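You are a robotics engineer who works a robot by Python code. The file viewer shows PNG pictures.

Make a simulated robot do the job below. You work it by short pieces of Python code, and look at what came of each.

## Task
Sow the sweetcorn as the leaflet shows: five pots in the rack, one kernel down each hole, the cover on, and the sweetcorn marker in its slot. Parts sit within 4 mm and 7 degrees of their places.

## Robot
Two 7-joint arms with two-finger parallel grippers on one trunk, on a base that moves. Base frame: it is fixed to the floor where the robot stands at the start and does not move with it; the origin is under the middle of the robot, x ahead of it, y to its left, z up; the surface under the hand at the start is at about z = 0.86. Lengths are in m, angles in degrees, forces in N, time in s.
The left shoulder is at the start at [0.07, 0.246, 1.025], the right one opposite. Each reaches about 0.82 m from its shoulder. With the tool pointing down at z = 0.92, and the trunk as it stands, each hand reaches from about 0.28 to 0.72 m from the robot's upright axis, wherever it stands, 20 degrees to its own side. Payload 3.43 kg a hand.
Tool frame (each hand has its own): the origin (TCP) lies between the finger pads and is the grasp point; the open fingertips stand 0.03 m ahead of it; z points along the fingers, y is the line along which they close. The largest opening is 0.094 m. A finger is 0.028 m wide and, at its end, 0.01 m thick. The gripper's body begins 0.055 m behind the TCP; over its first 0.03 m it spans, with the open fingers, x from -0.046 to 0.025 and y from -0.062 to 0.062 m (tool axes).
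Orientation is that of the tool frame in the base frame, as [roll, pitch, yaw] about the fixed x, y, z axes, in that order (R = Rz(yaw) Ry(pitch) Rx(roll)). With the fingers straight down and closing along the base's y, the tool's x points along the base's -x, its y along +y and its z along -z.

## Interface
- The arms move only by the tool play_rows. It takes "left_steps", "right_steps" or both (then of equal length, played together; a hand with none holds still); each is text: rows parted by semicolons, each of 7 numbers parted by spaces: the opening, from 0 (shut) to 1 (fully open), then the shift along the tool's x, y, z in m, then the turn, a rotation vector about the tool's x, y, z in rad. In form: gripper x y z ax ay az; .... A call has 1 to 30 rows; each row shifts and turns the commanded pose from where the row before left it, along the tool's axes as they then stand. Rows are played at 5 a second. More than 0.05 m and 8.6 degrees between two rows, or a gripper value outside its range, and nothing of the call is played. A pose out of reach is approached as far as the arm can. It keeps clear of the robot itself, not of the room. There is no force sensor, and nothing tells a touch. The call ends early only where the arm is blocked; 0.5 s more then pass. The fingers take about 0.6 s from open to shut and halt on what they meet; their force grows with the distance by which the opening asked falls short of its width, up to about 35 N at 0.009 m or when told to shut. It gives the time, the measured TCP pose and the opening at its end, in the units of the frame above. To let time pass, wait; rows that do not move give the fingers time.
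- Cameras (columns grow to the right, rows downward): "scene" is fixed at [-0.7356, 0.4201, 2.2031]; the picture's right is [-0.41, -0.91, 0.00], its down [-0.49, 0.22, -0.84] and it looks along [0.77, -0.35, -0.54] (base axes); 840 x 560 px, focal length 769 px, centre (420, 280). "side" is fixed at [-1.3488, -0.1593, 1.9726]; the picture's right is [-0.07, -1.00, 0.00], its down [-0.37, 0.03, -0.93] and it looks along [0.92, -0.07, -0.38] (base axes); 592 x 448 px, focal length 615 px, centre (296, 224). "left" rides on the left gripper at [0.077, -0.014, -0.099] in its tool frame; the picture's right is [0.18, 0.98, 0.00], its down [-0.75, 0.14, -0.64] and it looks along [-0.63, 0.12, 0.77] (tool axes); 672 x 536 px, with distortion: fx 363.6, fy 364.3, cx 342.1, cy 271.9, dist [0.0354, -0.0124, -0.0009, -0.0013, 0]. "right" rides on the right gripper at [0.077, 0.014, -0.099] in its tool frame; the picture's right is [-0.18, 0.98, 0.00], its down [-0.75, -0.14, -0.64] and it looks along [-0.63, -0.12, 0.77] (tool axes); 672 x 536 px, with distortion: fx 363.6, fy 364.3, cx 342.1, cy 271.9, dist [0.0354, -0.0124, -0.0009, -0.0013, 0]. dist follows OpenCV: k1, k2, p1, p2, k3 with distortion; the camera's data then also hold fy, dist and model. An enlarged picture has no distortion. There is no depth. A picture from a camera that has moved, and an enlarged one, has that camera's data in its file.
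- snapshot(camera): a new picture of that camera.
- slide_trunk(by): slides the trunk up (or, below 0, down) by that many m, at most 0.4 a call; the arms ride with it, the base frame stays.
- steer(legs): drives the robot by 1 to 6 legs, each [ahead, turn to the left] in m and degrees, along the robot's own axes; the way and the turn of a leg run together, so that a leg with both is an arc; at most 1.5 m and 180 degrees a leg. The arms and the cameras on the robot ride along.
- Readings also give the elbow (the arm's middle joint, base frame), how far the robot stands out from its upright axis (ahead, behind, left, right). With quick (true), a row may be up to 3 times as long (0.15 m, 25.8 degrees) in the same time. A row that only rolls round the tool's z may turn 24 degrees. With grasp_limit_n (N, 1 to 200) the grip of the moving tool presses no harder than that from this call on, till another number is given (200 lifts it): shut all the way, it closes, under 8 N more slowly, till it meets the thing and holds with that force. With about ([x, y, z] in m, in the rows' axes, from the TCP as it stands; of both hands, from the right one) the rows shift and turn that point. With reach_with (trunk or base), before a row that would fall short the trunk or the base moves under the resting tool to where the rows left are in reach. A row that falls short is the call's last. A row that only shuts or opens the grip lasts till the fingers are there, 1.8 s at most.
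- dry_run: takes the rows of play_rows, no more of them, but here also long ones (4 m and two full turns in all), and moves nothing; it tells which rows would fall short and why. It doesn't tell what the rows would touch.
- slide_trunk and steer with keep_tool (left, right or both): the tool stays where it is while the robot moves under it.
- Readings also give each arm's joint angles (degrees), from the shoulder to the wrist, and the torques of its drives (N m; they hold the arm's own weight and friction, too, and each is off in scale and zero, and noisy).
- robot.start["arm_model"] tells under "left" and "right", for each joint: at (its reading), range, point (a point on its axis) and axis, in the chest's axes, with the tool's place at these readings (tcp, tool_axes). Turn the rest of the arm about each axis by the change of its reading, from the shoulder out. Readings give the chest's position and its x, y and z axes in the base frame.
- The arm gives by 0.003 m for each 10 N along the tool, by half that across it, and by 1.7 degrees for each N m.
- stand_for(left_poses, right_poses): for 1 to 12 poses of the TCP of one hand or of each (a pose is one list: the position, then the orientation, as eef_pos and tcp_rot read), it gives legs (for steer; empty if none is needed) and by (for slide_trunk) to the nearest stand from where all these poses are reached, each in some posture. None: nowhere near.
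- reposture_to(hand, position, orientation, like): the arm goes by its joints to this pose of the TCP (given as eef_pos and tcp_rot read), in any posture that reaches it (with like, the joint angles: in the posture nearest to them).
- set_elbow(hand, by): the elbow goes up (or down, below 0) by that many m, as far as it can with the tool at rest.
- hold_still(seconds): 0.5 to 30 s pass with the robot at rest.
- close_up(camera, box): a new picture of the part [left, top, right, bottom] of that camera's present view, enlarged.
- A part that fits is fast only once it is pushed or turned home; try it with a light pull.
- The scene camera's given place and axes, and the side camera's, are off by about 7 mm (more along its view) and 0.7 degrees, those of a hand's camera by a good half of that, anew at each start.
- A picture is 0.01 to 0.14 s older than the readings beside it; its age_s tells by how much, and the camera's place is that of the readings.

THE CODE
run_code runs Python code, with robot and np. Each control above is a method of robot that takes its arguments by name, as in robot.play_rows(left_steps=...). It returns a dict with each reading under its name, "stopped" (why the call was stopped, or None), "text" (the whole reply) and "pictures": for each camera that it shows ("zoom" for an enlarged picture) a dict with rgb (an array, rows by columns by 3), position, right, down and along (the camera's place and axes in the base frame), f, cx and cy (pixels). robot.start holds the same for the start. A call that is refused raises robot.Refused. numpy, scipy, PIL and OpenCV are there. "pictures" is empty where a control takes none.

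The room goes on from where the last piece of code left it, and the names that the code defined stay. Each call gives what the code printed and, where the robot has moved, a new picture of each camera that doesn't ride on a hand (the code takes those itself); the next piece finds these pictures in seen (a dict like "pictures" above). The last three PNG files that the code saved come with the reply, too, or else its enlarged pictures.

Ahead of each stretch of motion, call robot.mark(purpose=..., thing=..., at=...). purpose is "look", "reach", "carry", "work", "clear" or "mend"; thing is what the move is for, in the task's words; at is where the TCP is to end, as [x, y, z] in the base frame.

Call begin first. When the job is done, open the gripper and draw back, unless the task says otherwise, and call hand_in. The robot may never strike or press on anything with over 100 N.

Request:
begin()

```text
The code runs in /workdir/runs/start0.
time_s: 0.0
left_eef_pos: [0.4202, -0.0599, 1.1762]
left_tcp_rot: [180.0, 0.0, -180.0]
left_opening: 0.0939
left_joint angles: [142.8, -2.2, 75.9, 57.4, 92.7, 134.8, -169.5]
left_joint torques: [11.3, 5.75, 4.23, -5.0, 0.19, 0.11, -0.17]
left_elbow: [0.2496, 0.2062, 1.2492]
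right_eef_pos: [0.3712, -0.4545, 1.1381]
right_tcp_rot: [-180.0, 0.0, 180.0]
right_opening: 0.0938
right_joint angles: [169.6, -11.4, -48.6, 92.6, 49.9, -108.0, -13.5]
right_joint torques: [10.35, -4.15, -3.27, -8.31, -0.02, 0.03, 0.02]
right_elbow: [0.1417, -0.2116, 1.3038]
trunk travel left (down, up): [-0.605, 0.235]
robot x, y, heading: [-0.0009, -0.0004, 0.0]
stands out: [0.475, 0.272, 0.309, 0.517]
chest position: [0.0011, 0.0004, 1.0259]
chest axes: [[1.0, 0.0, -0.0001], [0.0, 1.0, 0.0001], [0.0001, -0.0001, 1.0]]
at 0 s; pictures: scene, side
```

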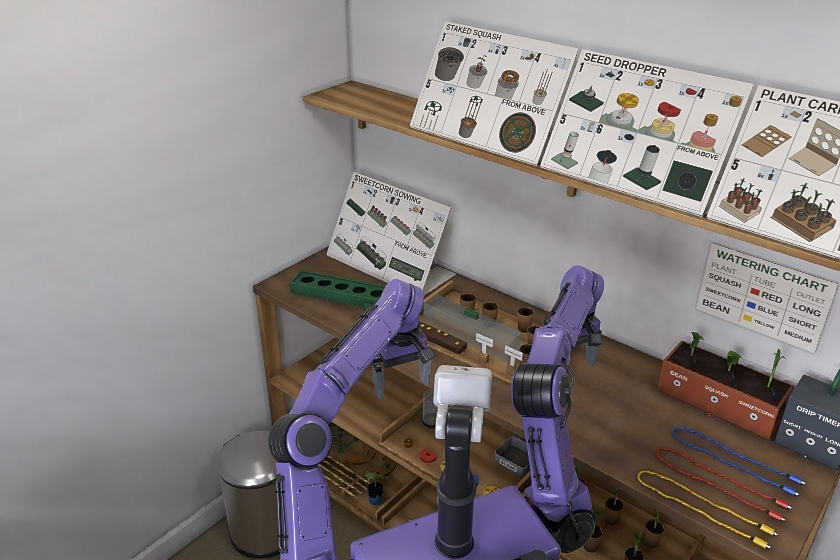

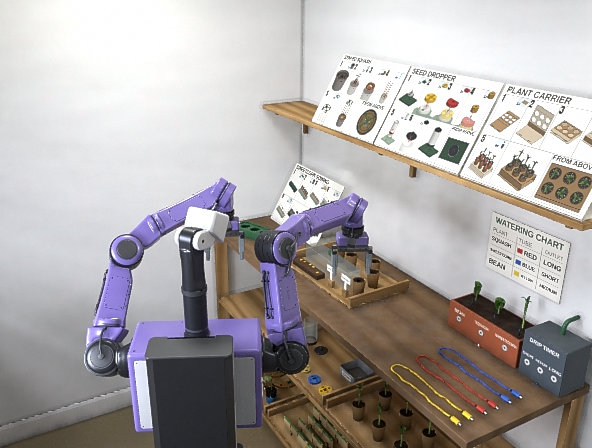

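```python
from PIL import Image
def save(p,name): Image.fromarray(p['rgb']).save(name)
r=robot.close_up(camera='scene',box=[320,165,460,295]); save(r['pictures']['zoom'],'a.png'); print(r['text'])
r=robot.close_up(camera='scene',box=[400,260,580,380]); save(r['pictures']['zoom'],'b.png')
r=robot.close_up(camera='scene',box=[270,240,420,340]); save(r['pictures']['zoom'],'c.png')
print(robot.start.keys())
print(robot.start['arm_model'])
```

```text
4.31 times; it has an f, cx and cy of its own
dict_keys(['stopped', 'text', 'time_s', 'left_eef_pos', 'left_tcp_rot', 'left_opening', 'left_joint angles', 'left_joint torques', 'left_elbow', 'right_eef_pos', 'right_tcp_rot', 'right_opening', 'right_joint angles', 'right_joint torques', 'right_elbow', 'trunk travel left (down, up)', 'robot x, y, heading', 'stands out', 'chest position', 'chest axes', 'pictures', 'arm_model'])
{'left': {'at': [142.79, -2.2, 75.86, 57.43, 92.68, 134.8, -169.51], 'range': [[-66.0, 170.0], [-23.0, 147.0], [-147.0, 147.0], [2.0, 144.0], [-164.0, 164.0], [-164.0, 164.0], [-172.0, 172.0]], 'point': [[0.0699, 0.1772, 0.0001], [0.0699, 0.2464, 0.0], [0.1224, 0.2431, 0.0692], [0.2499, 0.2066, 0.2252], [0.3126, 0.1315, 0.2778], [0.4196, -0.059, 0.3413], [0.4196, -0.059, 0.2863]], 'axis': [[0.0, -1.0, 0.0001], [-0.7965, 0.0001, 0.6046], [-0.6042, 0.0384, -0.7959], [0.778, 0.2441, -0.5788], [-0.4703, 0.8373, -0.279], [0.1566, 0.8519, 0.4998], [-0.0008, 0.0006, 1.0]], 'slides': [False, False, False, False, False, False, False], 'tcp': [0.4197, -0.0591, 0.1513], 'tool_axes': [[-1.0, -0.0009, -0.0008], [-0.0009, 1.0, -0.0006], [0.0008, -0.0006, -1.0]]}, 'right': {'at': [169.6, -11.43, -48.56, 92.64, 49.9, -108.02, -13.47], 'range': [[-66.0, 170.0], [-23.0, 147.0], [-147.0, 147.0], [2.0, 144.0], [-164.0, 164.0],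 [-164.0, 164.0], [-172.0, 172.0]], 'point': [[0.0699, -0.1769, 0.0001], [0.0699, -0.2461, 0.0001], [0.0852, -0.2289, 0.0838], [0.1412, -0.2105, 0.28], [0.219, -0.2852, 0.3068], [0.3711, -0.4542, 0.3028], [0.3711, -0.4542, 0.2478]], 'axis': [[0.0, -1.0, 0.0001], [0.9836, 0.0, -0.1804], [0.1768, 0.1984, 0.964], [0.7136, 0.6487, -0.2644], [0.669, -0.7431, -0.0175], [-0.2011, -0.8424, -0.5], [0.0007, -0.0004, -1.0]], 'slides': [False, False, False, False, False, False, False], 'tcp': [0.3712, -0.4542, 0.1128], 'tool_axes': [[-1.0, -0.0004, -0.0007], [-0.0004, 1.0, -0.0004], [0.0007, -0.0004, -1.0]]}}
at 0 s; pictures: a.png, b.png, c.png
```

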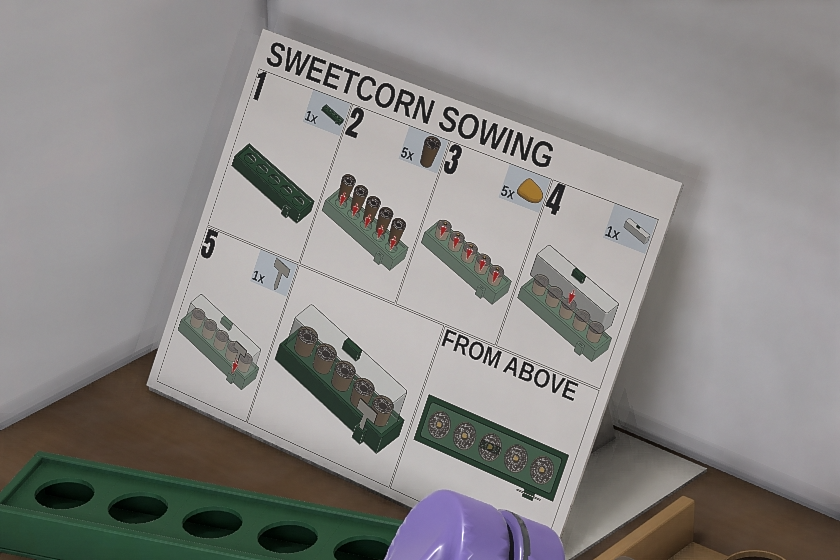

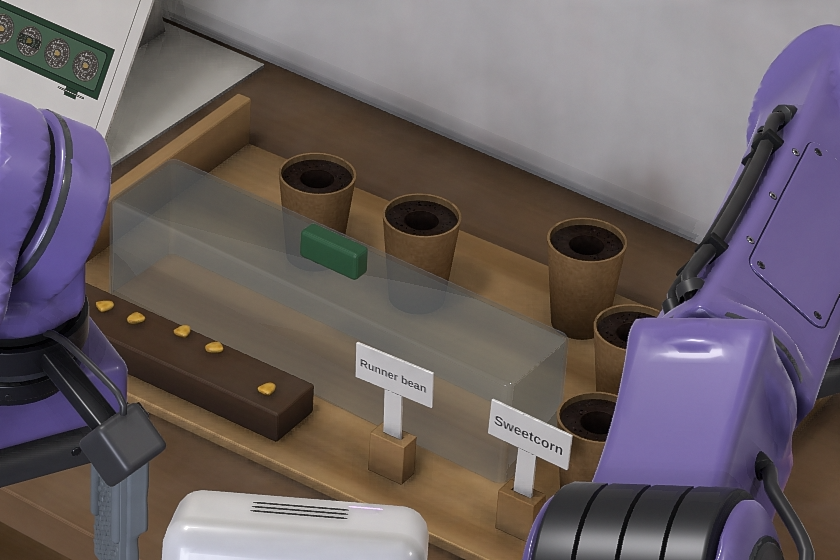

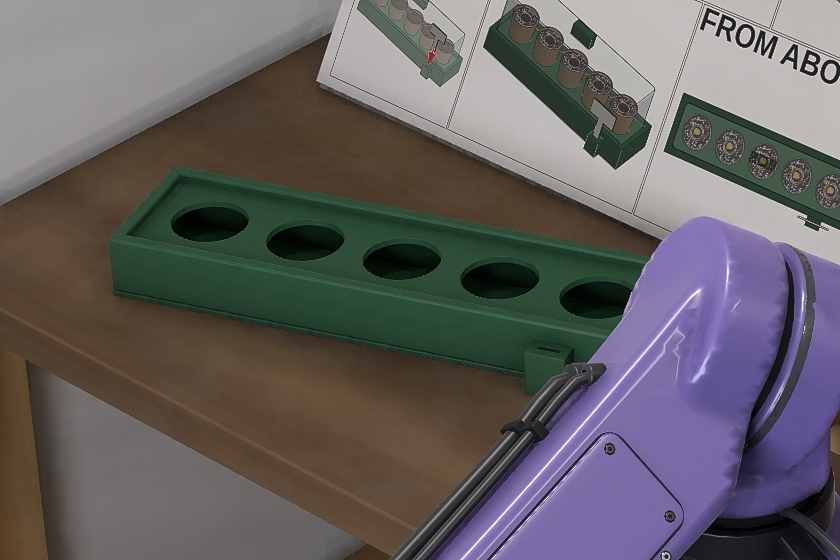

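```python
pl=robot.snapshot(camera='left')['pictures']['left']; save(pl,'a.png')
pr=robot.snapshot(camera='right')['pictures']['right']; save(pr,'b.png')
r=robot.close_up(camera='side',box=[280,225,420,320]); save(r['pictures']['zoom'],'c.png')
print({k:v for k,v in pl.items() if k!='rgb'})
print({k:v for k,v in pr.items() if k!='rgb'})
for k,p in robot.start['pictures'].items(): print(k,{k:v for k,v in p.items() if k!='rgb'})
```

```text
{'position': array([ 0.3442, -0.0736,  1.276 ]), 'right': array([-0.185 ,  0.9827,  0.0012]), 'down': array([0.753 , 0.1409, 0.6428]), 'along': array([ 0.6314,  0.1198, -0.7661]), 'f': 363.6, 'cx': 342.1, 'cy': 271.9, 'fy': 364.3, 'dist': array([ 0.0354, -0.0124, -0.0009, -0.0013,  0.    ]), 'model': 'radial', 'age_s': 0.038}
{'position': array([ 0.2936, -0.44  ,  1.2374]), 'right': array([ 1.838e-01,  9.830e-01, -4.000e-04]), 'down': array([ 0.7541, -0.1407,  0.6415]), 'along': array([ 0.6305, -0.1181, -0.7671]), 'f': 363.6, 'cx': 342.1, 'cy': 271.9, 'fy': 364.3, 'dist': array([ 0.0354, -0.0124, -0.0009, -0.0013,  0.    ]), 'model': 'radial', 'age_s': 0.036}
scene {'position': array([-0.7356,  0.4201,  2.2031]), 'right': array([-0.4143, -0.9101,  0.    ]), 'down': array([-0.4881,  0.2222, -0.8441]), 'along': array([ 0.7682, -0.3497, -0.5363]), 'f': 769.3, 'cx': 420.0, 'cy': 280.0, 'age_s': 0.025}
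right {'position': array([ 0.2936, -0.44  ,  1.2374]), 'right': array([ 1.838e-01,  9.830e-01, -4.000e-04]), 'down': array([ 0.7541, -0.1407,  0.6415]), 'along': array([ 0.6305, -0.1181, -0.7671]), 'f': 363.6, 'cx': 342.1, 'cy': 271.9, 'fy': 364.3, 'dist': array([ 0.0354, -0.0124, -0.0009, -0.0013,  0.    ]), 'model': 'radial', 'age_s': 0.036}
left {'position': array([ 0.3442, -0.0736,  1.276 ]), 'right': array([-0.185 ,  0.9827,  0.0012]), 'down': array([0.753 , 0.1409, 0.6428]), 'along': array([ 0.6314,  0.1198, -0.7661]), 'f': 363.6, 'cx': 342.1, 'cy': 271.9, 'fy': 364.3, 'dist': array([ 0.0354, -0.0124, -0.0009, -0.0013,  0.    ]), 'model': 'radial', 'age_s': 0.038}
side {'position': array([-1.3488, -0.1593,  1.9726]), 'right': array([-0.0723, -0.9974,  0.    ]), 'down': array([-0.3745,  0.0272, -0.9268]), 'along': array([ 0.9244, -0.067 , -0.3755]), 'f': 615.4, 'cx': 296.0, 'cy': 224.0, 'age_s': 0.042}
at 0 s; pictures: a.png, b.png, c.png
```

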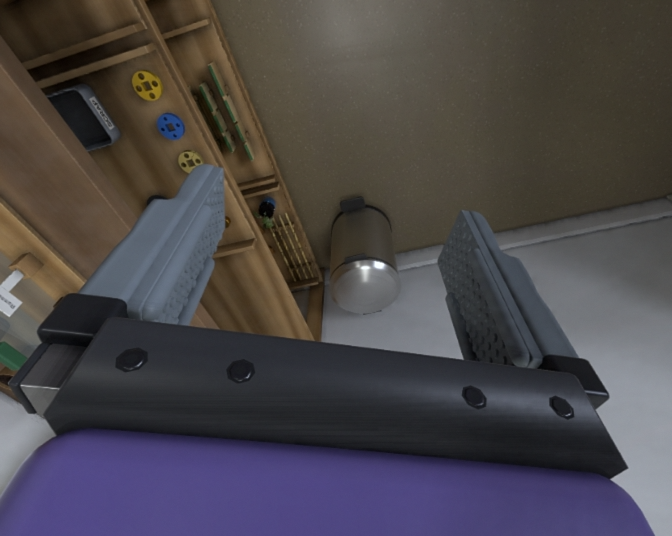

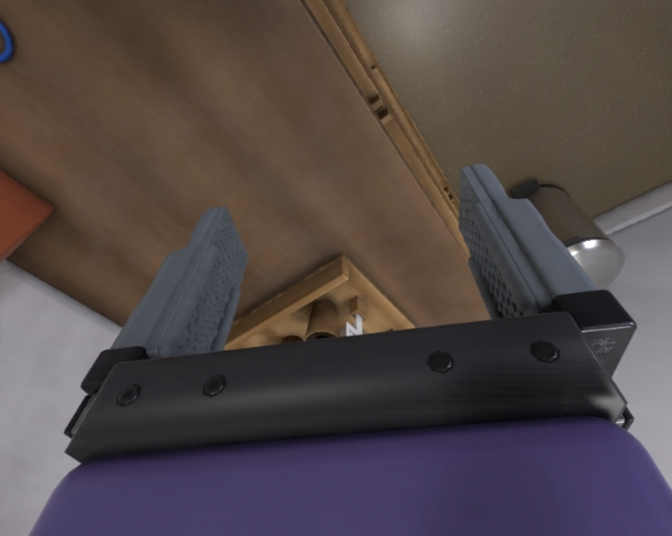

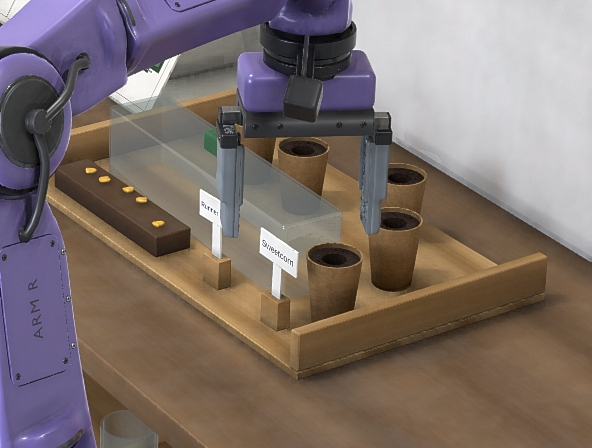

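```python
r=robot.close_up(camera='scene',box=[330,180,400,235]); save(r['pictures']['zoom'],'a.png')
r=robot.close_up(camera='scene',box=[385,195,445,255]); save(r['pictures']['zoom'],'b.png')
r=robot.close_up(camera='scene',box=[325,218,435,288]); save(r['pictures']['zoom'],'c.png')
```

```text
at 0 s; pictures: a.png, b.png, c.png
```

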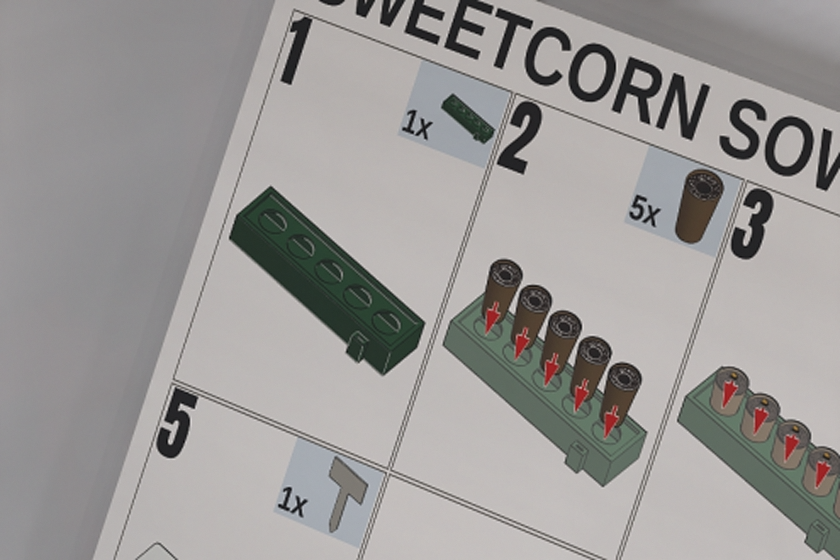

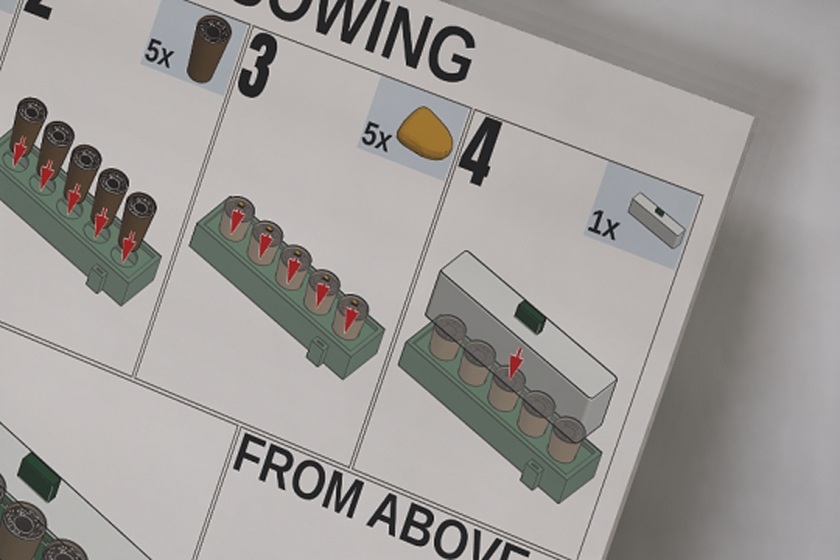

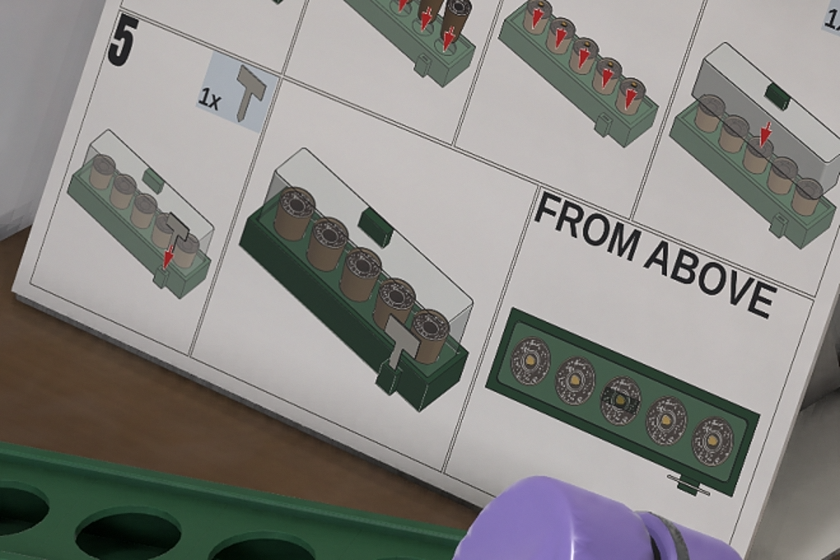

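```python
import cv2
from scipy.spatial.transform import Rotation as Rot
np.set_printoptions(precision=4,suppress=True,linewidth=160)
def Kof(p): return np.array([[p['f'],0,p['cx']],[0,p.get('fy',p['f']),p['cy']],[0,0,1.]])
def Rof(p): return np.array([p['right'],p['down'],p['along']],float)
def ray(p,u,v):
    if p.get('dist') is not None:
        x,y=cv2.undistortPoints(np.array([[[u,v]]],float),Kof(p),np.array(p['dist'],float))[0,0]
    else: x,y=(u-p['cx'])/p['f'],(v-p['cy'])/p.get('fy',p['f'])
    d=Rof(p).T@np.array([x,y,1.]); return np.array(p['position'],float),d/np.linalg.norm(d)
def onz(p,u,v,z):
    o,d=ray(p,u,v); return o+d*(z-o[2])/d[2]
def proj(p,X):
    X=np.atleast_2d(np.array(X,float)); c=(X-p['position'])@Rof(p).T
    if p.get('dist') is not None:
        return cv2.projectPoints(c,np.zeros(3),np.zeros(3),Kof(p),np.array(p['dist'],float))[0][:,0,:]
    return np.c_[c[:,0]/c[:,2]*p['f']+p['cx'],c[:,1]/c[:,2]*p.get('fy',p['f'])+p['cy']]
def tri(*obs):
    A=np.zeros((3,3));b=np.zeros(3);rs=[ray(*o) for o in obs]
    for o,d in rs:
        M=np.eye(3)-np.outer(d,d);A+=M;b+=M@o
    X=np.linalg.solve(A,b)
    return X,[float(np.linalg.norm(np.cross(X-o,d))) for o,d in rs]
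def zoom(cam,box,name=None):
    p=robot.close_up(camera=cam,box=box)['pictures']['zoom']
    if name: save(p,name)
    return p
zS1=zoom('scene',[412,275,552,368],'a.png')
zD1=zoom('side',[290,235,388,309],'b.png')
zD2=zoom('side',[220,190,318,264],'c.png')
print({k:v for k,v in zS1.items() if k!='rgb'})
```

```text
{'position': array([-0.7356,  0.4201,  2.2031]), 'right': array([-0.4143, -0.9101,  0.    ]), 'down': array([-0.4881,  0.2222, -0.8441]), 'along': array([ 0.7682, -0.3497, -0.5363]), 'f': 4615.8, 'cx': 48.0, 'cy': 31.0, 'age_s': 0.025}
at 0 s; pictures: a.png, b.png, c.png
```

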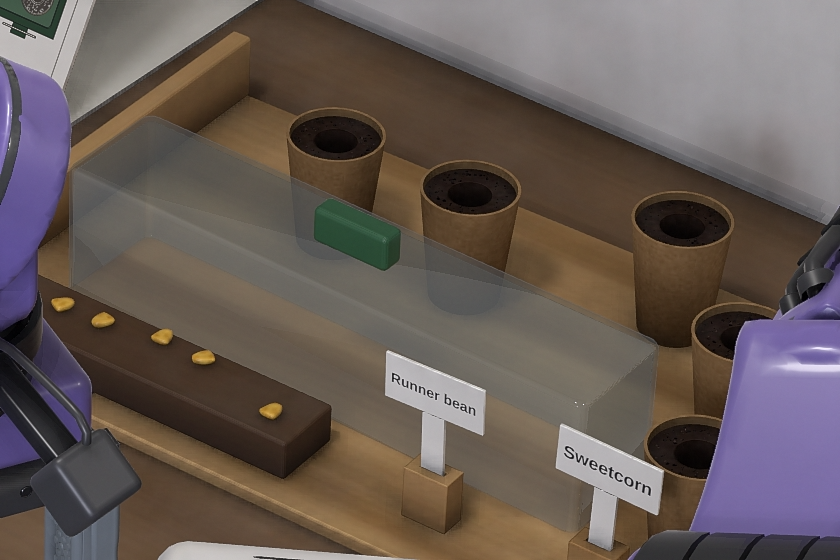

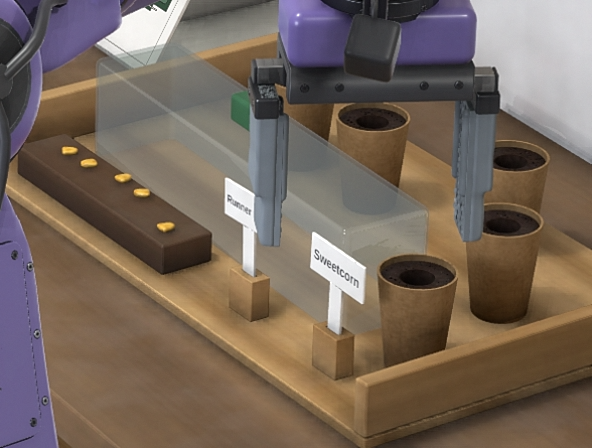

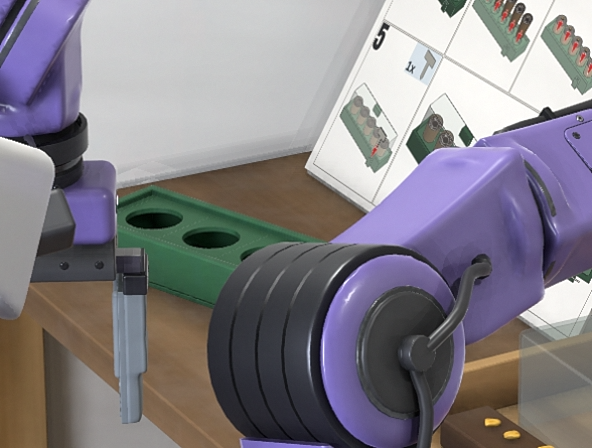

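```python
zS2=zoom('scene',[280,250,420,343],'a.png')
for n,a,b in [('k1',(63,304),(70,150)),('k2',(103,320),(88,163)),('k3',(162,337),(123,178)),('k4',(203,357),(142,193)),('k5',(271,411),(165,227)),
 ('pot2',(471,187),(373,118)),('pot3',(683,219),(519,157)),('sweet TL',(558,425),(312,232)),('sweetTR',(663,470),(366,266)),('run TL',(386,351),(225,178)),
 ('block near',(286,446),(163,246)),('block nearb',(285,477),(164,274)),('block r',(331,404),(211,233)),('cover',(580,404),(346,231)),('cover2',(657,345),(428,212)),('cover3',(72,170),(98,61))]:
    print(n,*tri((zS1,*a),(zD1,*b)))
```

```text
k1 [ 0.9242 -0.3451  0.8878] [0.0032760717512848, 0.0032760717512850344]
k2 [ 0.9019 -0.3558  0.8889] [0.0025887062810512227, 0.0025887062810516248]
k3 [ 0.8801 -0.3772  0.8872] [0.002945608796167645, 0.002945608796168014]
k4 [ 0.8572 -0.3878  0.8871] [0.002679800158697711, 0.002679800158697971]
k5 [ 0.8045 -0.3976  0.888 ] [0.0026413034856808256, 0.0026413034856809414]
pot2 [ 0.8812 -0.545   0.9258] [0.002222444868160677, 0.002222444868160778]
pot3 [ 0.8226 -0.6315  0.9205] [0.0037454876630601936, 0.0037454876630600396]
sweet TL [ 0.6728 -0.4734  0.9473] [0.002807964926449921, 0.002807964926450093]
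sweetTR [ 0.6249 -0.4992  0.9475] [0.00286460763373118, 0.002864607633731251]
run TL [ 0.7551 -0.4299  0.9461] [0.002458412465244455, 0.0024584124652445903]
block near [ 0.7802 -0.3935  0.8861] [0.0031532042980547143, 0.0031532042980547594]
block nearb [ 0.7833 -0.395   0.8647] [0.0027231595891046667, 0.0027231595891050835]
block r [ 0.8011 -0.4276  0.8846] [0.0022346840934645883, 0.002234684093464168]
cover [ 0.6946 -0.498   0.9363] [0.00272159419985365, 0.00272159419985317]
cover2 [ 0.7204 -0.554   0.9348] [0.002429915835937755, 0.00242991583593745]
cover3 [ 0.9629 -0.3674  0.9361] [0.002994762909001118, 0.00299476290900156]
at 0 s; pictures: a.png
```

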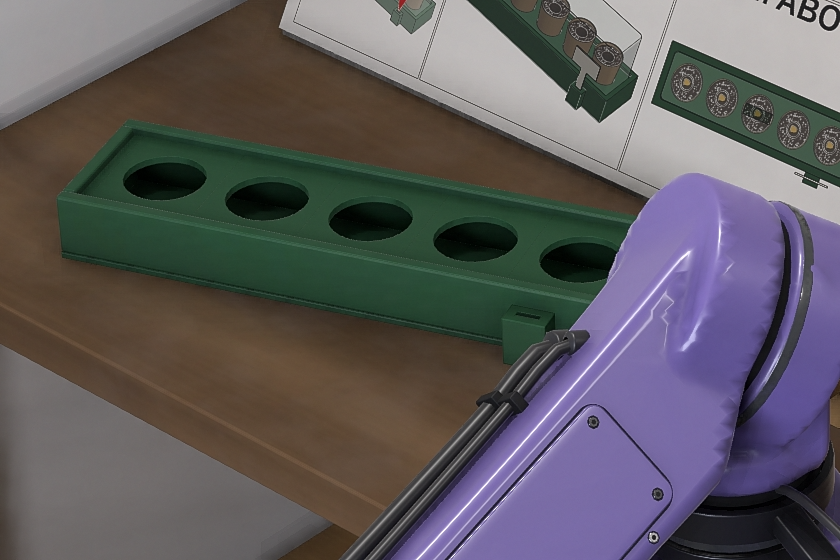

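```python
for n,a,b in [('h1',(165,179),(154,218)),('h2',(267,199),(212,237)),('corner',(128,121),(155,186)),('leaflet',(279,31),(305,167))]:
    print(n,*tri((zS2,*a),(zD2,*b)))
for a in [(165,179),(267,199),(371,219),(475,240),(582,260)]: print(onz(zS2,*a,0.897))
for a in [(58,195),(128,121),(528,314)]: print('top',onz(zS2,*a,0.903))
print('bot',onz(zS2,62,257,0.86))
S=robot.start['pictures']['scene'];D=robot.start['pictures']['side']
for a in [(253,287),(300,315),(350,346),(640,505),(353,247)]: print('edge',onz(S,*a,0.858))
for a in [(310,296),(465,443),(590,390)]: print('edge side',onz(D,*a,0.858))
for a in [(337,133),(471,187),(683,219),(744,330),(700,445)]: print('pot',onz(zS1,*a,0.924))
for a in [(373,118),(519,157),(505,220),(419,273)]: print('pot',onz(zD1,*a,0.924))
print('shelf',tri((S,303,99),(D,262,105)))
print('leaflet',tri((S,354,172),(D,297,163)),tri((S,450,207),(D,345,186)))
```

```text
h1 [ 1.301  -0.1143  0.8899] [0.0037566446823620726, 0.003756644682362296]
h2 [ 1.2618 -0.1582  0.8888] [0.004025108012139313, 0.004025108012139438]
corner [ 1.3675 -0.1145  0.8894] [0.0043355775462444275, 0.004335577546244585]
leaflet [ 1.4753 -0.2351  0.8592] [0.004843950290935001, 0.004843950290934451]
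[ 1.2847 -0.108   0.897 ]
[ 1.2437 -0.1508  0.897 ]
[ 1.2029 -0.1939  0.897 ]
[ 1.1617 -0.2362  0.897 ]
[ 1.1213 -0.2796  0.897 ]
top [ 1.2836 -0.05    0.903 ]
top [ 1.3394 -0.1051  0.903 ]
top [ 1.0782 -0.2334  0.903 ]
bot [ 1.2905 -0.0502  0.86  ]
edge [1.3753 0.0489 0.858 ]
edge [ 1.1617 -0.0425  0.858 ]
edge [ 0.9527 -0.1275  0.858 ]
edge [ 0.1351 -0.5159  0.858 ]
edge [ 1.484  -0.3329  0.858 ]
edge side [ 0.6756 -0.3585  0.858 ]
edge side [-0.13   -0.6827  0.858 ]
edge side [ 0.0569 -1.1147  0.858 ]
pot [ 0.9504 -0.5059  0.924 ]
pot [ 0.8807 -0.5437  0.924 ]
pot [ 0.8139 -0.624   0.924 ]
pot [ 0.7234 -0.6026  0.924 ]
pot [ 0.6561 -0.5378  0.924 ]
pot [ 0.8892 -0.5475  0.924 ]
pot [ 0.8223 -0.6334  0.924 ]
pot [ 0.7317 -0.6068  0.924 ]
pot [ 0.6636 -0.5405  0.924 ]
shelf (array([ 1.5014, -0.2055,  1.4092]), [0.005098196177142997, 0.005098196177142934])
leaflet (array([ 1.5389, -0.3714,  1.1172]), [0.0039443742877364385, 0.003944374287736522]) (array([ 1.1741, -0.5537,  1.116 ]), [0.004494887132278097, 0.004494887132278135])
at 0 s; pictures: none, as the robot has not moved
```

```python
th=np.radians(24.5); U=np.array([np.cos(th),np.sin(th),0]); N=np.array([np.sin(th),-np.cos(th),0])
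def un(p): p=np.array(p,float); return np.array([p[:2]@U[:2],p[:2]@N[:2]]+list(p[2:]))
def Rdown(xdeg,tilt=0):
    # tool x points along heading xdeg; tilt>0 leans the wrist toward tool +x
    a=np.radians(xdeg); x=np.array([np.cos(a),np.sin(a),0]); z=np.array([0,0,-1.]); y=np.cross(z,x)
    return np.c_[x,y,z]@Rot.from_rotvec([0,-np.radians(tilt),0]).as_matrix()
def rpy(R): return Rot.from_matrix(R).as_euler('xyz',degrees=True)
def pose(p,R): return [float(v) for v in list(p)+list(rpy(R))]
pots=[[0.955,-0.508],[0.885,-0.546],[0.818,-0.629],[0.727,-0.605],[0.66,-0.539]]
P=[pose(p+[0.93],Rdown(46)) for p in pots]+[pose([1.30,-0.114,0.93],Rdown(46.4)),pose([1.30,-0.114,1.0],Rdown(46.4)),pose([1.135,-0.286,0.93],Rdown(46.4)),pose([0.649,-0.486,0.96],Rdown(26)),pose([0.924,-0.345,0.915],Rdown(26))]
r=robot.stand_for(left_poses=P); print(r['text'])
for i in range(len(P)):
    print(i,robot.stand_for(left_poses=[P[i]])['text'])
print('bin',un(onz(S,250,455,0.4)),un(onz(S,262,555,0.0)))
print('bin',un(tri((S,250,452),(pl,365,285))[0]))
print('yellow',un(tri((S,490,491),(pl,147,86))[0]))
print('shelf2',un(tri((S,270,383),(pl,310,335))[0]))
```

```text
legs: [[0.6, 0.0], [0.0, -90.0]]
by: 0.1
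0 legs: [[0.0, -26.6], [0.3354, 0.0], [0.0, -63.4]]
by: 0.1
1 legs: [[0.0, -26.6], [0.3354, 0.0], [0.0, -63.4]]
by: 0.0
2 legs: [[0.0, -26.6], [0.3354, 0.0], [0.0, -63.4]]
by: 0.0
3 legs: [[0.0, -56.3], [0.2704, 0.0], [0.0, -33.7]]
by: 0.0
4 legs: [[0.0, -56.3], [0.2704, 0.0], [0.0, -3.7]]
by: 0.0
5 legs: [[0.6, 0.0], [0.0, -60.0]]
by: 0.0
6 legs: [[0.6, 0.0], [0.0, -60.0]]
by: 0.1
7 legs: [[0.525, 0.0], [0.0, -60.0]]
by: 0.1
8 legs: [[0.0, -45.0], [0.2121, 0.0], [0.0, -15.0]]
by: 0.0
9 legs: [[0.0, -26.6], [0.3354, 0.0], [0.0, -33.4]]
by: 0.0
bin [1.0909 0.3022 0.4   ] [1.0378 0.2521 0.    ]
bin [1.1294 0.3335 0.35  ]
yellow [0.3745 0.624  0.4851]
shelf2 [1.3658 0.6098 0.3304]
at 0 s; pictures: scene, side
```

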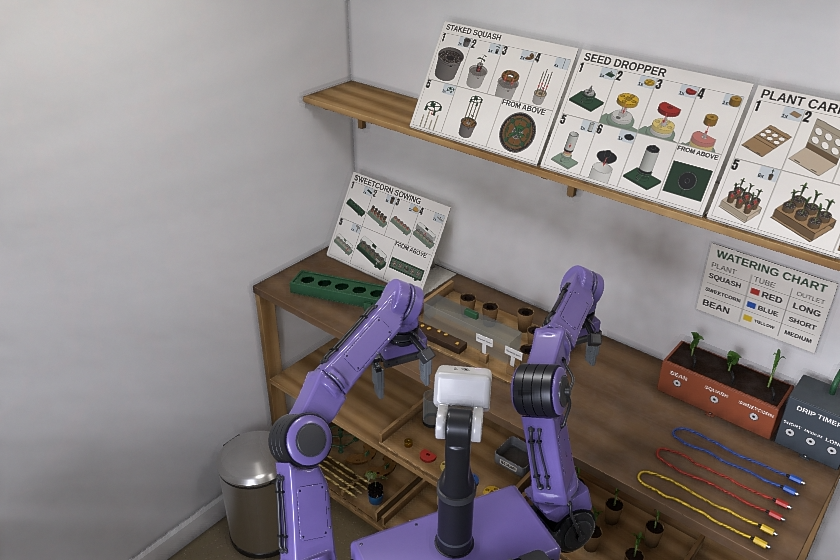

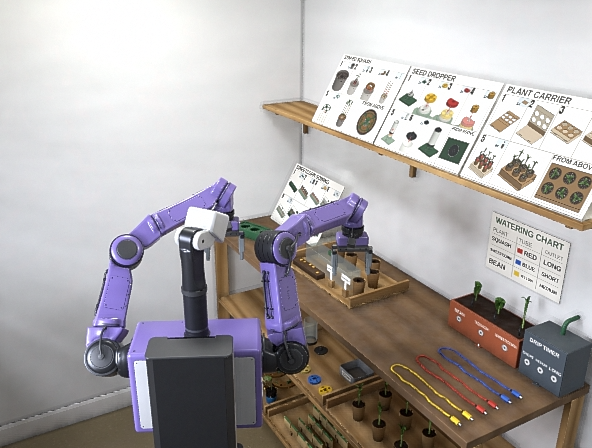

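```python
def legs_end(legs,st=(0,0,0)):
    x,y,h=st; h=np.radians(h)
    for a,t in legs:
        t=np.radians(t)
        if abs(t)<1e-9: x+=a*np.cos(h); y+=a*np.sin(h)
        else: x+=a/t*(np.sin(h+t)-np.sin(h)); y+=-a/t*(np.cos(h+t)-np.cos(h))
        h+=t
    return x,y,np.degrees(h)
for u_ in (0.3,0.6):
  for n_ in (0.85,0.9,0.95,1.0,1.05,1.1,1.2):
    p=u_*U+n_*N+[0,0,1.0]
    r=robot.stand_for(left_poses=[pose(p,Rdown(46))])
    if r.get('legs') is None: print(u_,n_,r['text']); continue
    e=legs_end(r['legs']); print(u_,n_,un(e[:2]),round(e[2]),r['by'])
from scipy.optimize import least_squares
AM=robot.start['arm_model']
def fk(q,hand='left',pts=False):
    m=AM[hand]; R=np.eye(3); t=np.zeros(3); P=[]
    for i in range(7):
        a=np.array(m['axis'][i]);a=a/np.linalg.norm(a);p=np.array(m['point'][i])
        P.append(R@p+t)
        Ri=Rot.from_rotvec(a*np.radians(q[i]-m['at'][i])).as_matrix()
        t=t+R@(p-Ri@p); R=R@Ri
    T=(R@np.array(m['tcp'])+t, R@np.array(m['tool_axes']).T)
    return (T+(np.array(P),)) if pts else T
lo,hi=np.array(AM['left']['range']).T
def ik(p,R,st,cz,q0,w=0.002):
    Rb=Rot.from_euler('z',st[2],degrees=True).as_matrix()
    pc=Rb.T@(np.array(p)-[st[0],st[1],cz]); Rc=Rb.T@R
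    def f(q):
        a,b=fk(q); return np.r_[(a-pc)*100,Rot.from_matrix(b@Rc.T).as_rotvec()*20,(q-q0)*w]
    s=least_squares(f,np.clip(q0,lo+1e-3,hi-1e-3),bounds=(lo,hi)); return s.x,np.linalg.norm(s.fun[:3])/100,np.linalg.norm(s.fun[3:6])/20
m=AM['left'];pp=np.array(m['point']);print(np.linalg.norm(pp[3]-pp[1]),np.linalg.norm(pp[5]-pp[3]))
```

```text
0.3 0.85 [-0.0252  0.2359] -90 0.0
0.3 0.9 [0.0432 0.2669] -90 0.0
0.3 0.95 [0.0432 0.2669] -90 0.1
0.3 1.0 [0.0432 0.2669] -90 0.1
0.3 1.05 legs: None
by: None
0.3 1.1 legs: None
by: None
0.3 1.2 legs: None
by: None
0.6 0.85 [0.2106 0.261 ] -90 0.0
0.6 0.9 [0.3782 0.2551] -90 0.1
0.6 0.95 [0.3782 0.2551] -90 0.1
0.6 1.0 [0.3782 0.2551] -90 0.1
0.6 1.05 legs: None
by: None
0.6 1.1 legs: None
by: None
0.6 1.2 legs: None
by: None
0.29103106363410763 0.3358878681941341
at 0 s; pictures: scene, side
```

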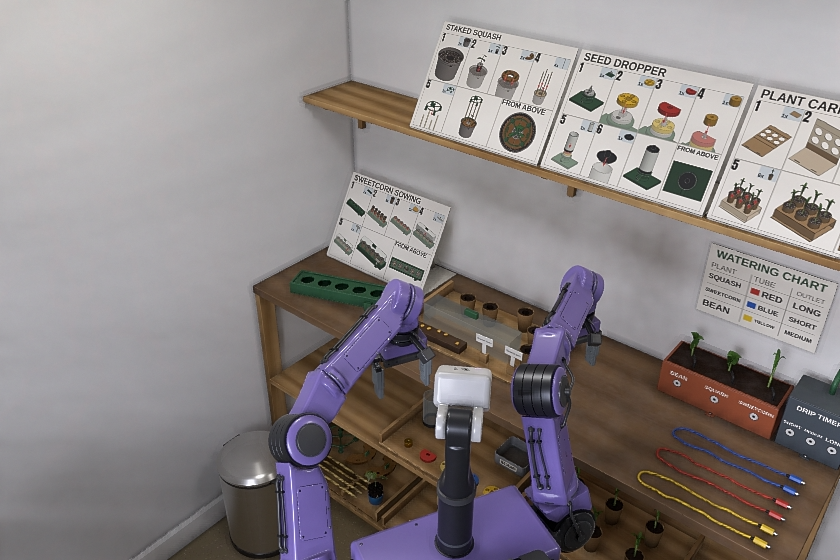

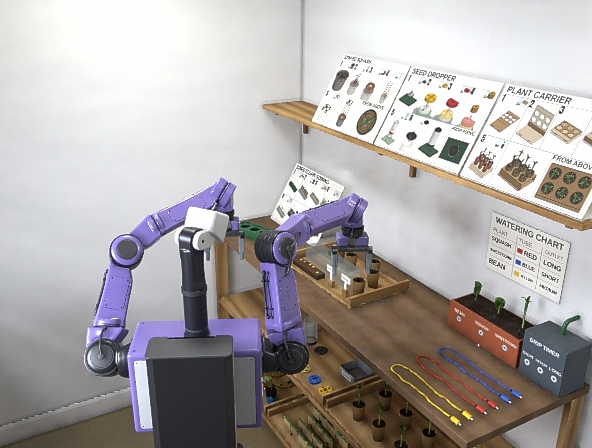

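```python
st=(0.53,-0.01,-88)
keys=[('p1',pots[0]+[0.93],46),('p3',pots[2]+[0.93],46),('p3up',pots[2]+[1.04],46),('p4',pots[3]+[0.93],46),('p5',pots[4]+[0.93],64),('h1',[1.3,-0.114,0.93],46.4),('h1up',[1.3,-0.114,1.05],46.4),('h5',[1.135,-0.286,0.93],46.4),('mk',[0.649,-0.486,0.96],26),('k1',[0.924,-0.345,0.915],26),('k1up',[0.924,-0.345,1.0],26),('k5',[0.80,-0.40,0.915],26),('cov',[0.84,-0.46,1.08],26)]
for cz in (1.026,1.126):
    print(cz)
    q=np.array(AM['left']['at'])
    for n_,p,a in keys:
        q,e1,e2=ik(p,Rdown(a),st,cz,q); print(n_,q.round(0),round(e1,4),round(e2,3),'elbow',(fk(q,pts=True)[2][3]+[0,0,cz]).round(2))
def sol(t1):
    s=least_squares(lambda a:np.array(legs_end([[a[0],t1],[a[1],st[2]-t1]])[:2])-st[:2],[0.3,0.3]); return [[s.x[0],t1],[s.x[1],st[2]-t1]]
for t1 in (10,20,30):
    L=sol(t1); mx=0
    for i in range(2):
        for f in np.linspace(0,1,20):
            e=legs_end(L[:i]+[[L[i][0]*f,L[i][1]*f]]); w=np.array(e[:2])+Rot.from_euler('z',e[2],degrees=True).as_matrix()[:2,:2]@[0.371,-0.4545]
            mx=max(mx,un(w)[1])
    print(L,mx)
```

```text
1.026
p1 [ 166.   26.   -6.  123.   90.   33. -172.] 0.0501 0.58 elbow [0.16 0.38 1.27]
p3 [ 141.   29.   28.  100.   90.   54. -172.] 0.0462 0.558 elbow [0.25 0.37 1.21]
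p3up [ 150.   32.   33.  100.   90.   63. -172.] 0.0588 0.689 elbow [0.22 0.39 1.23]
p4 [ 135.   28.   42.  100.   90.   65. -172.] 0.0391 0.455 elbow [0.27 0.36 1.2 ]
p5 [ 126.   29.   60.   96.   90.   88. -172.] 0.0133 0.14 elbow [0.29 0.36 1.17]
h1 [ 154.   37.  -88.   75.   49.  -81. -120.] 0.0 0.0 elbow [0.16 0.45 1.22]
h1up [ 161.   33.  -92.   62.   52. -103. -107.] 0.0 0.0 elbow [0.14 0.43 1.24]
h5 [ 145.    4.  -68.  106.   56.  -73. -108.] 0.0 0.0 elbow [0.24 0.29 1.26]
mk [165. -23.   7.  99.  43. -75. -42.] 0.0 0.0 elbow [0.17 0.13 1.27]
k1 [170. -11. -31. 130.  35. -57. -94.] 0.0 0.0 elbow [0.14 0.2  1.3 ]
k1up [170. -23. -40. 122.  49. -81. -93.] 0.0045 0.02 elbow [0.14 0.15 1.29]
k5 [170. -23. -11. 125.  48. -62. -77.] 0.0017 0.007 elbow [0.15 0.14 1.29]
cov [170. -16. -21.  96.  47. -96. -59.] 0.0 0.0 elbow [0.15 0.18 1.3 ]
1.126
p1 [ 152.   27.   -7.  118.   90.   26. -172.] 0.0363 0.442 elbow [0.22 0.38 1.34]
p3 [ 131.   26.   25.   97.   90.   46. -172.] 0.0369 0.457 elbow [0.29 0.36 1.28]
p3up [ 142.   29.   29.  100.   90.   55. -172.] 0.0473 0.57 elbow [0.25 0.38 1.32]
p4 [ 126.   24.   38.   97.   90.   56. -172.] 0.0298 0.359 elbow [0.3  0.35 1.27]
p5 [ 117.   26.   55.   94.   90.   78. -172.] 0.0052 0.057 elbow [0.32 0.35 1.23]
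h1 [ 141.   44.  -82.   78.   58.  -70. -131.] 0.0 0.0 elbow [0.19 0.47 1.27]
h1up [ 149.   36.  -91.   74.   58.  -87. -122.] 0.0 0.0 elbow [0.18 0.44 1.31]
h5 [ 134.   10.  -63.  108.   64.  -60. -121.] 0.0 0.0 elbow [0.28 0.32 1.31]
mk [154. -23.   9. 103.  37. -57. -48.] 0.0 0.0 elbow [0.21 0.13 1.35]
k1 [161.   6. -25. 132.  14. -32. -88.] 0.0 0.0 elbow [0.19 0.29 1.39]
k1up [170.  -7. -29. 131.  30. -52. -92.] 0.0 0.0 elbow [0.15 0.22 1.41]
k5 [156. -14.  -7. 128.  40. -38. -83.] 0.0 0.0 elbow [0.21 0.18 1.37]
cov [166. -13. -16. 107.  39. -75. -66.] 0.0 0.0 elbow [0.17 0.19 1.39]
[[np.float64(0.4695577096984871), 10], [np.float64(0.09160238970694456), -98]] 0.7541346613295553
[[np.float64(0.416823101922278), 20], [np.float64(0.17085906118579627), -108]] 0.7137186346457816
[[np.float64(0.3614165012847202), 30], [np.float64(0.25393187782815574), -118]] 0.6786806330387766
at 0 s; pictures: none, as the robot has not moved
```

```python
from scipy.spatial.transform import Slerp
def Rrpy(r): return Rot.from_euler('xyz',r,degrees=True).as_matrix()
def rows_from(p0,R0,seq):
    out=[];p=np.array(p0,float);R=R0
    for g,p1,R1 in seq:
        d=R.T@(np.array(p1)-p); w=Rot.from_matrix(R.T@R1).as_rotvec()
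        out.append(' '.join(['%.4f'%g]+['%.5f'%v for v in d]+['%.5f'%v for v in w])); p=np.array(p1,float);R=R1
    return '; '.join(out)
def virt(p,R,st,dz):
    Rb=Rot.from_euler('z',st[2],degrees=True).as_matrix()
    return Rb.T@(np.array(p)-[st[0],st[1],dz]),Rb.T@R
p0=np.array(robot.start['left_eef_pos']);R0=Rrpy(robot.start['left_tcp_rot'])
for cz in (1.026,1.126):
    print(cz)
    q=np.array(AM['left']['at'])
    for n_,p,a in keys:
        q,e1,e2=ik(p,Rdown(a+180),st,cz,q); print(n_,q.round(0),round(e1,4),round(e2,3),'elbow',(fk(q,pts=True)[2][3]+[0,0,cz]).round(2))
    seq=[(1,)+virt(p,Rdown(a+180),st,cz-1.026) for n_,p,a in keys]
    r=robot.dry_run(left_steps=rows_from(p0,R0,seq)); print(r['text'])
```

```text
1.026
p1 [125.  67.  61.  91.  65. 114. -62.] 0.0 0.0 elbow [0.19 0.5  1.09]
p3 [110.  33.  70.  62.  73. 111. -57.] 0.0 0.0 elbow [0.31 0.38 1.11]
p3up [120.  25.  65.  48.  73. 126. -72.] 0.0 0.0 elbow [0.31 0.35 1.15]
p4 [110.  29.  74.  70.  73. 110. -43.] 0.0 0.0 elbow [0.32 0.36 1.11]
p5 [110.  31.  79.  88.  71. 110.  -8.] 0.0 0.0 elbow [0.32 0.37 1.11]
h1 [  70.  126.  108.   75.   61.  117. -134.] 0.0 0.0 elbow [-0.07  0.5   1.08]
h1up [  47.  128.  129.   62.   64.  130. -147.] 0.0 0.0 elbow [-0.03  0.49  1.15]
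h5 [ 65. 118. 120. 105.  65. 115. -93.] 0.0 0.0 elbow [-0.03  0.51  1.09]
mk [ 93.  34. 106.  99.  44. 136. -51.] 0.0 0.0 elbow [0.33 0.38 1.05]
k1 [ 93.  98. 102. 130.  54. 127. -78.] 0.0 0.0 elbow [0.06 0.54 1.03]
k1up [ 99.  91. 111. 123.  43. 154. -95.] 0.0 0.0 elbow [0.09 0.54 1.04]
k5 [ 79.  70. 116. 126.  47. 133. -58.] 0.0 0.0 elbow [0.2  0.51 1.02]
cov [119.  58.  93.  96.  43. 156. -90.] 0.0 0.0 elbow [0.22 0.48 1.12]
every row is in reach
1.126
p1 [115.  68.  59.  94.  69.  98. -53.] 0.0 0.0 elbow [0.19 0.51 1.17]
p3 [102.  35.  67.  65.  77.  96. -49.] 0.0 0.0 elbow [0.32 0.39 1.17]
p3up [113.  32.  66.  61.  77. 110. -57.] 0.0 0.0 elbow [0.31 0.38 1.22]
p4 [102.  30.  70.  73.  75.  96. -35.] 0.0 0.0 elbow [0.33 0.37 1.17]
p5 [102.  31.  73.  90.  72.  96.  -0.] 0.0 0.0 elbow [0.33 0.37 1.17]
h1 [  77.  125.   91.   78.   69.   99. -124.] 0.0 0.0 elbow [-0.07  0.5   1.16]
h1up [  61.  128.  112.   74.   69.  115. -134.] 0.0 0.0 elbow [-0.06  0.49  1.21]
h5 [ 70. 117. 101. 108.  67.  98. -84.] 0.0 0.0 elbow [-0.03  0.52  1.17]
mk [ 88.  37.  97. 103.  50. 117. -39.] 0.0 0.0 elbow [0.32 0.4  1.12]
k1 [ 84.  99.  92. 132.  55. 104. -66.] 0.0 0.0 elbow [0.05 0.54 1.13]
k1up [ 90.  98. 103. 131.  55. 123. -76.] 0.0 0.0 elbow [0.06 0.54 1.13]
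k5 [ 78.  72.  99. 128.  50. 110. -46.] 0.0 0.0 elbow [0.18 0.51 1.11]
cov [104.  65.  97. 107.  51. 136. -73.] 0.0 0.0 elbow [0.21 0.5  1.17]
every row is in reach
at 0 s; pictures: scene, side
```

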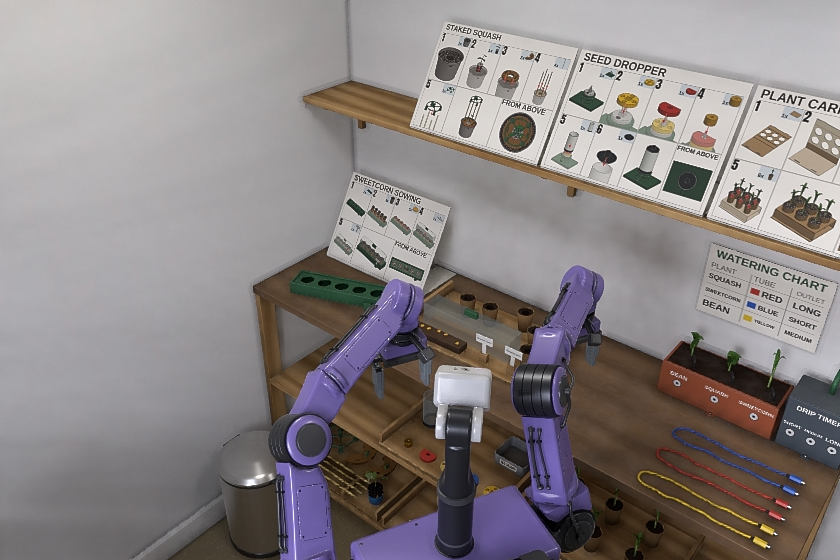

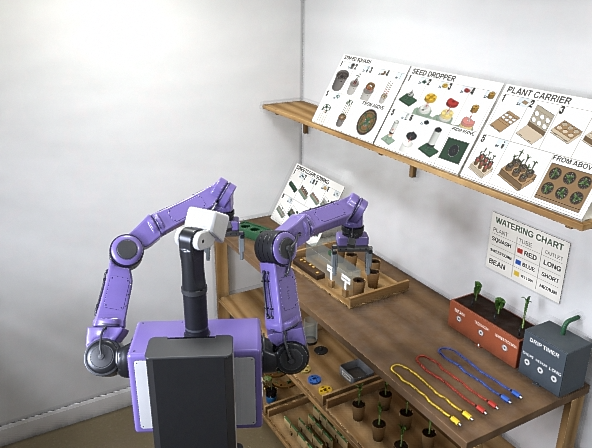

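```python
L=[[round(float(a),4),float(t)] for a,t in sol(30)]
pe=np.array([st[0],st[1],0])+Rot.from_euler('z',st[2],degrees=True).as_matrix()@p0
robot.mark(purpose='reach',thing='pots in the tray',at=[float(pe[0]),float(pe[1]),float(pe[2]+0.1)])
r=robot.steer(legs=L); print(r['text'])
if r['stopped'] is None:
    r=robot.slide_trunk(by=0.1); print(r['text'])
last=r
v0=robot.snapshot(camera='left')['pictures']['left']; save(v0,'a.png')
```

```text
time_s: 7.3
left_eef_pos: [0.4915, -0.4266, 1.1765]
left_tcp_rot: [-179.9, 0.1, 92.8]
left_opening: 0.0939
left_joint angles: [142.8, -2.2, 75.8, 57.4, 92.6, 134.8, -169.6]
left_joint torques: [10.94, 6.14, 4.29, -4.7, 0.18, 0.05, -0.11]
left_elbow: [0.7479, -0.2424, 1.2498]
right_eef_pos: [0.0961, -0.3954, 1.1381]
right_tcp_rot: [-180.0, 0.0, 92.8]
right_opening: 0.0938
right_joint angles: [169.7, -11.4, -48.5, 92.6, 49.8, -108.0, -13.4]
right_joint torques: [9.7, -4.71, -2.93, -8.27, 0.01, 0.08, 0.07]
right_elbow: [0.328, -0.1512, 1.3046]
trunk travel left (down, up): [-0.605, 0.235]
robot x, y, heading: [0.5305, -0.0077, -87.0]
stands out: [0.475, 0.272, 0.309, 0.516]
chest position: [0.531, -0.0028, 1.0263]
chest axes: [[0.0482, -0.9988, -0.0001], [0.9988, 0.0482, -0.0001], [0.0001, -0.0001, 1.0]]
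cut short: leg 2
time_s: 9.3
left_eef_pos: [0.4925, -0.4271, 1.2759]
left_tcp_rot: [-179.9, 0.1, 92.8]
left_opening: 0.0939
left_joint angles: [142.8, -2.2, 75.6, 57.5, 93.1, 134.5, -169.5]
left_joint torques: [12.03, 5.33, 3.72, -5.22, 0.16, 0.2, -0.18]
left_elbow: [0.7469, -0.24, 1.3505]
right_eef_pos: [0.0941, -0.3967, 1.2365]
right_tcp_rot: [-180.0, 0.0, 92.8]
right_opening: 0.0938
right_joint angles: [169.6, -11.4, -48.5, 92.8, 49.7, -107.8, -13.6]
right_joint torques: [10.95, -4.13, -3.08, -8.63, 0.03, -0.08, 0.08]
right_elbow: [0.3276, -0.1539, 1.4059]
trunk travel left (down, up): [-0.705, 0.135]
robot x, y, heading: [0.5305, -0.0077, -87.0]
stands out: [0.476, 0.272, 0.309, 0.517]
chest position: [0.5312, -0.0034, 1.1248]
chest axes: [[0.0483, -0.9988, -0.0003], [0.9988, 0.0483, 0.0002], [-0.0002, -0.0003, 1.0]]
at 9 s; pictures: scene, side, a.png
```

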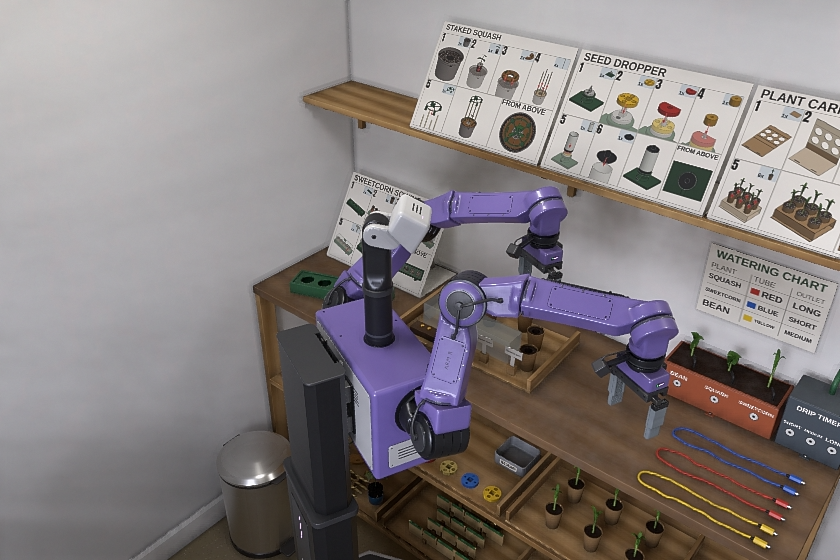

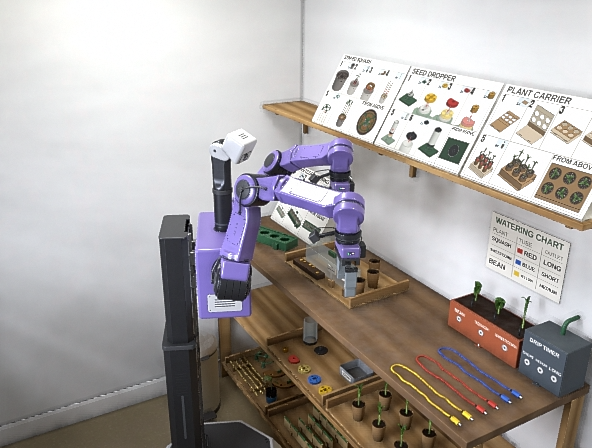

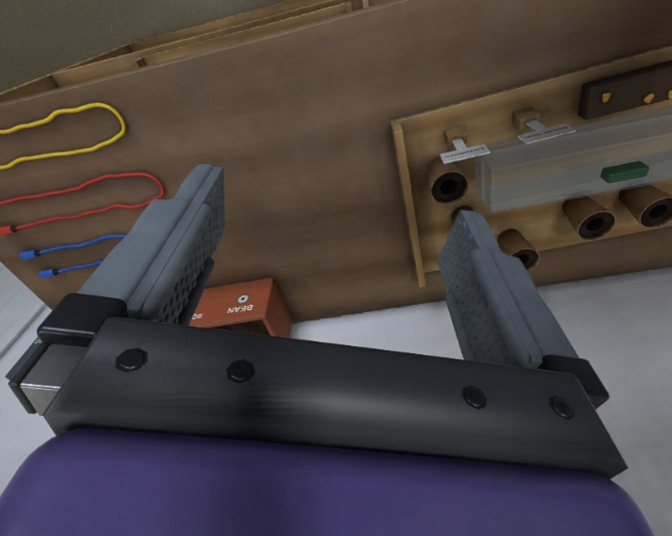

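```python
def mosaic(cam='left',box=(0,0,672,400),s=4):
    W,H=672,536; tw,th_=W/s,H/s; tiles=[]
    nx=int(np.ceil((box[2]-box[0])/(tw*0.85)-0.17)); ny=int(np.ceil((box[3]-box[1])/(th_*0.85)-0.17))
    nx=max(nx,1);ny=max(ny,1)
    for y in np.linspace(box[1],max(box[1],box[3]-th_),ny):
        for x in np.linspace(box[0],max(box[0],box[2]-tw),nx):
            x=min(x,W-tw);y=min(y,H-th_)
            tiles.append(robot.close_up(camera=cam,box=[int(x),int(y),int(x+tw),int(y+th_)])['pictures']['zoom'])
    f=363.6*s
    x0=min(-t['cx']/t['f'] for t in tiles); x1=max((t['rgb'].shape[1]-t['cx'])/t['f'] for t in tiles)
    y0=min(-t['cy']/t['f'] for t in tiles); y1=max((t['rgb'].shape[0]-t['cy'])/t['f'] for t in tiles)
    Wc,Hc=int((x1-x0)*f),int((y1-y0)*f); cx,cy=-x0*f,-y0*f
    acc=np.zeros((Hc,Wc,3),np.float32); ws=np.zeros((Hc,Wc),np.float32)
    Kc=np.array([[f,0,cx],[0,f,cy],[0,0,1]]); R0_=Rof(tiles[0])
    for t in tiles:
        Hm=Kc@R0_@np.linalg.inv(Rof(t))@np.linalg.inv(Kof(t)); h,w=t['rgb'].shape[:2]
        wt=np.outer(np.minimum(np.arange(h)+1,h-np.arange(h)),np.minimum(np.arange(w)+1,w-np.arange(w))).astype(np.float32)
        a=cv2.warpPerspective(t['rgb'].astype(np.float32),Hm,(Wc,Hc),borderMode=cv2.BORDER_REPLICATE); b=cv2.warpPerspective(wt,Hm,(Wc,Hc))
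        acc+=a*b[...,None]; ws+=b
    out=dict(tiles[0]); out.update(rgb=(acc/np.maximum(ws,1e-6)[...,None]).clip(0,255).astype(np.uint8),f=f,cx=cx,cy=cy); out.pop('fy',None); out.pop('dist',None)
    out['tcp']=np.array(last['left_eef_pos']); out['R']=Rrpy(last['left_tcp_rot']); out['open']=last['left_opening']
    return out
z=zoom('left',[400,100,512,189]); print({k:v for k,v in z.items() if k!='rgb'},z['rgb'].shape)
import time;t=time.time()
V0=mosaic(box=(380,40,672,300),s=4); save(V0,'a.png'); print(V0['rgb'].shape,time.time()-t)
print(robot.snapshot(camera='left')['text'])
```

```text
{'position': array([ 0.4752, -0.3495,  1.3751]), 'right': array([ 0.9729,  0.2311, -0.0013]), 'down': array([ 0.1782, -0.7465,  0.6411]), 'along': array([ 0.1471, -0.624 , -0.7675]), 'f': 2197.2, 'cx': -347.7, 'cy': 1030.5, 'age_s': 0.031} (538, 672, 3)
(1028, 1151, 3) 4.72075343132019
taken
at 9 s; pictures: a.png
```

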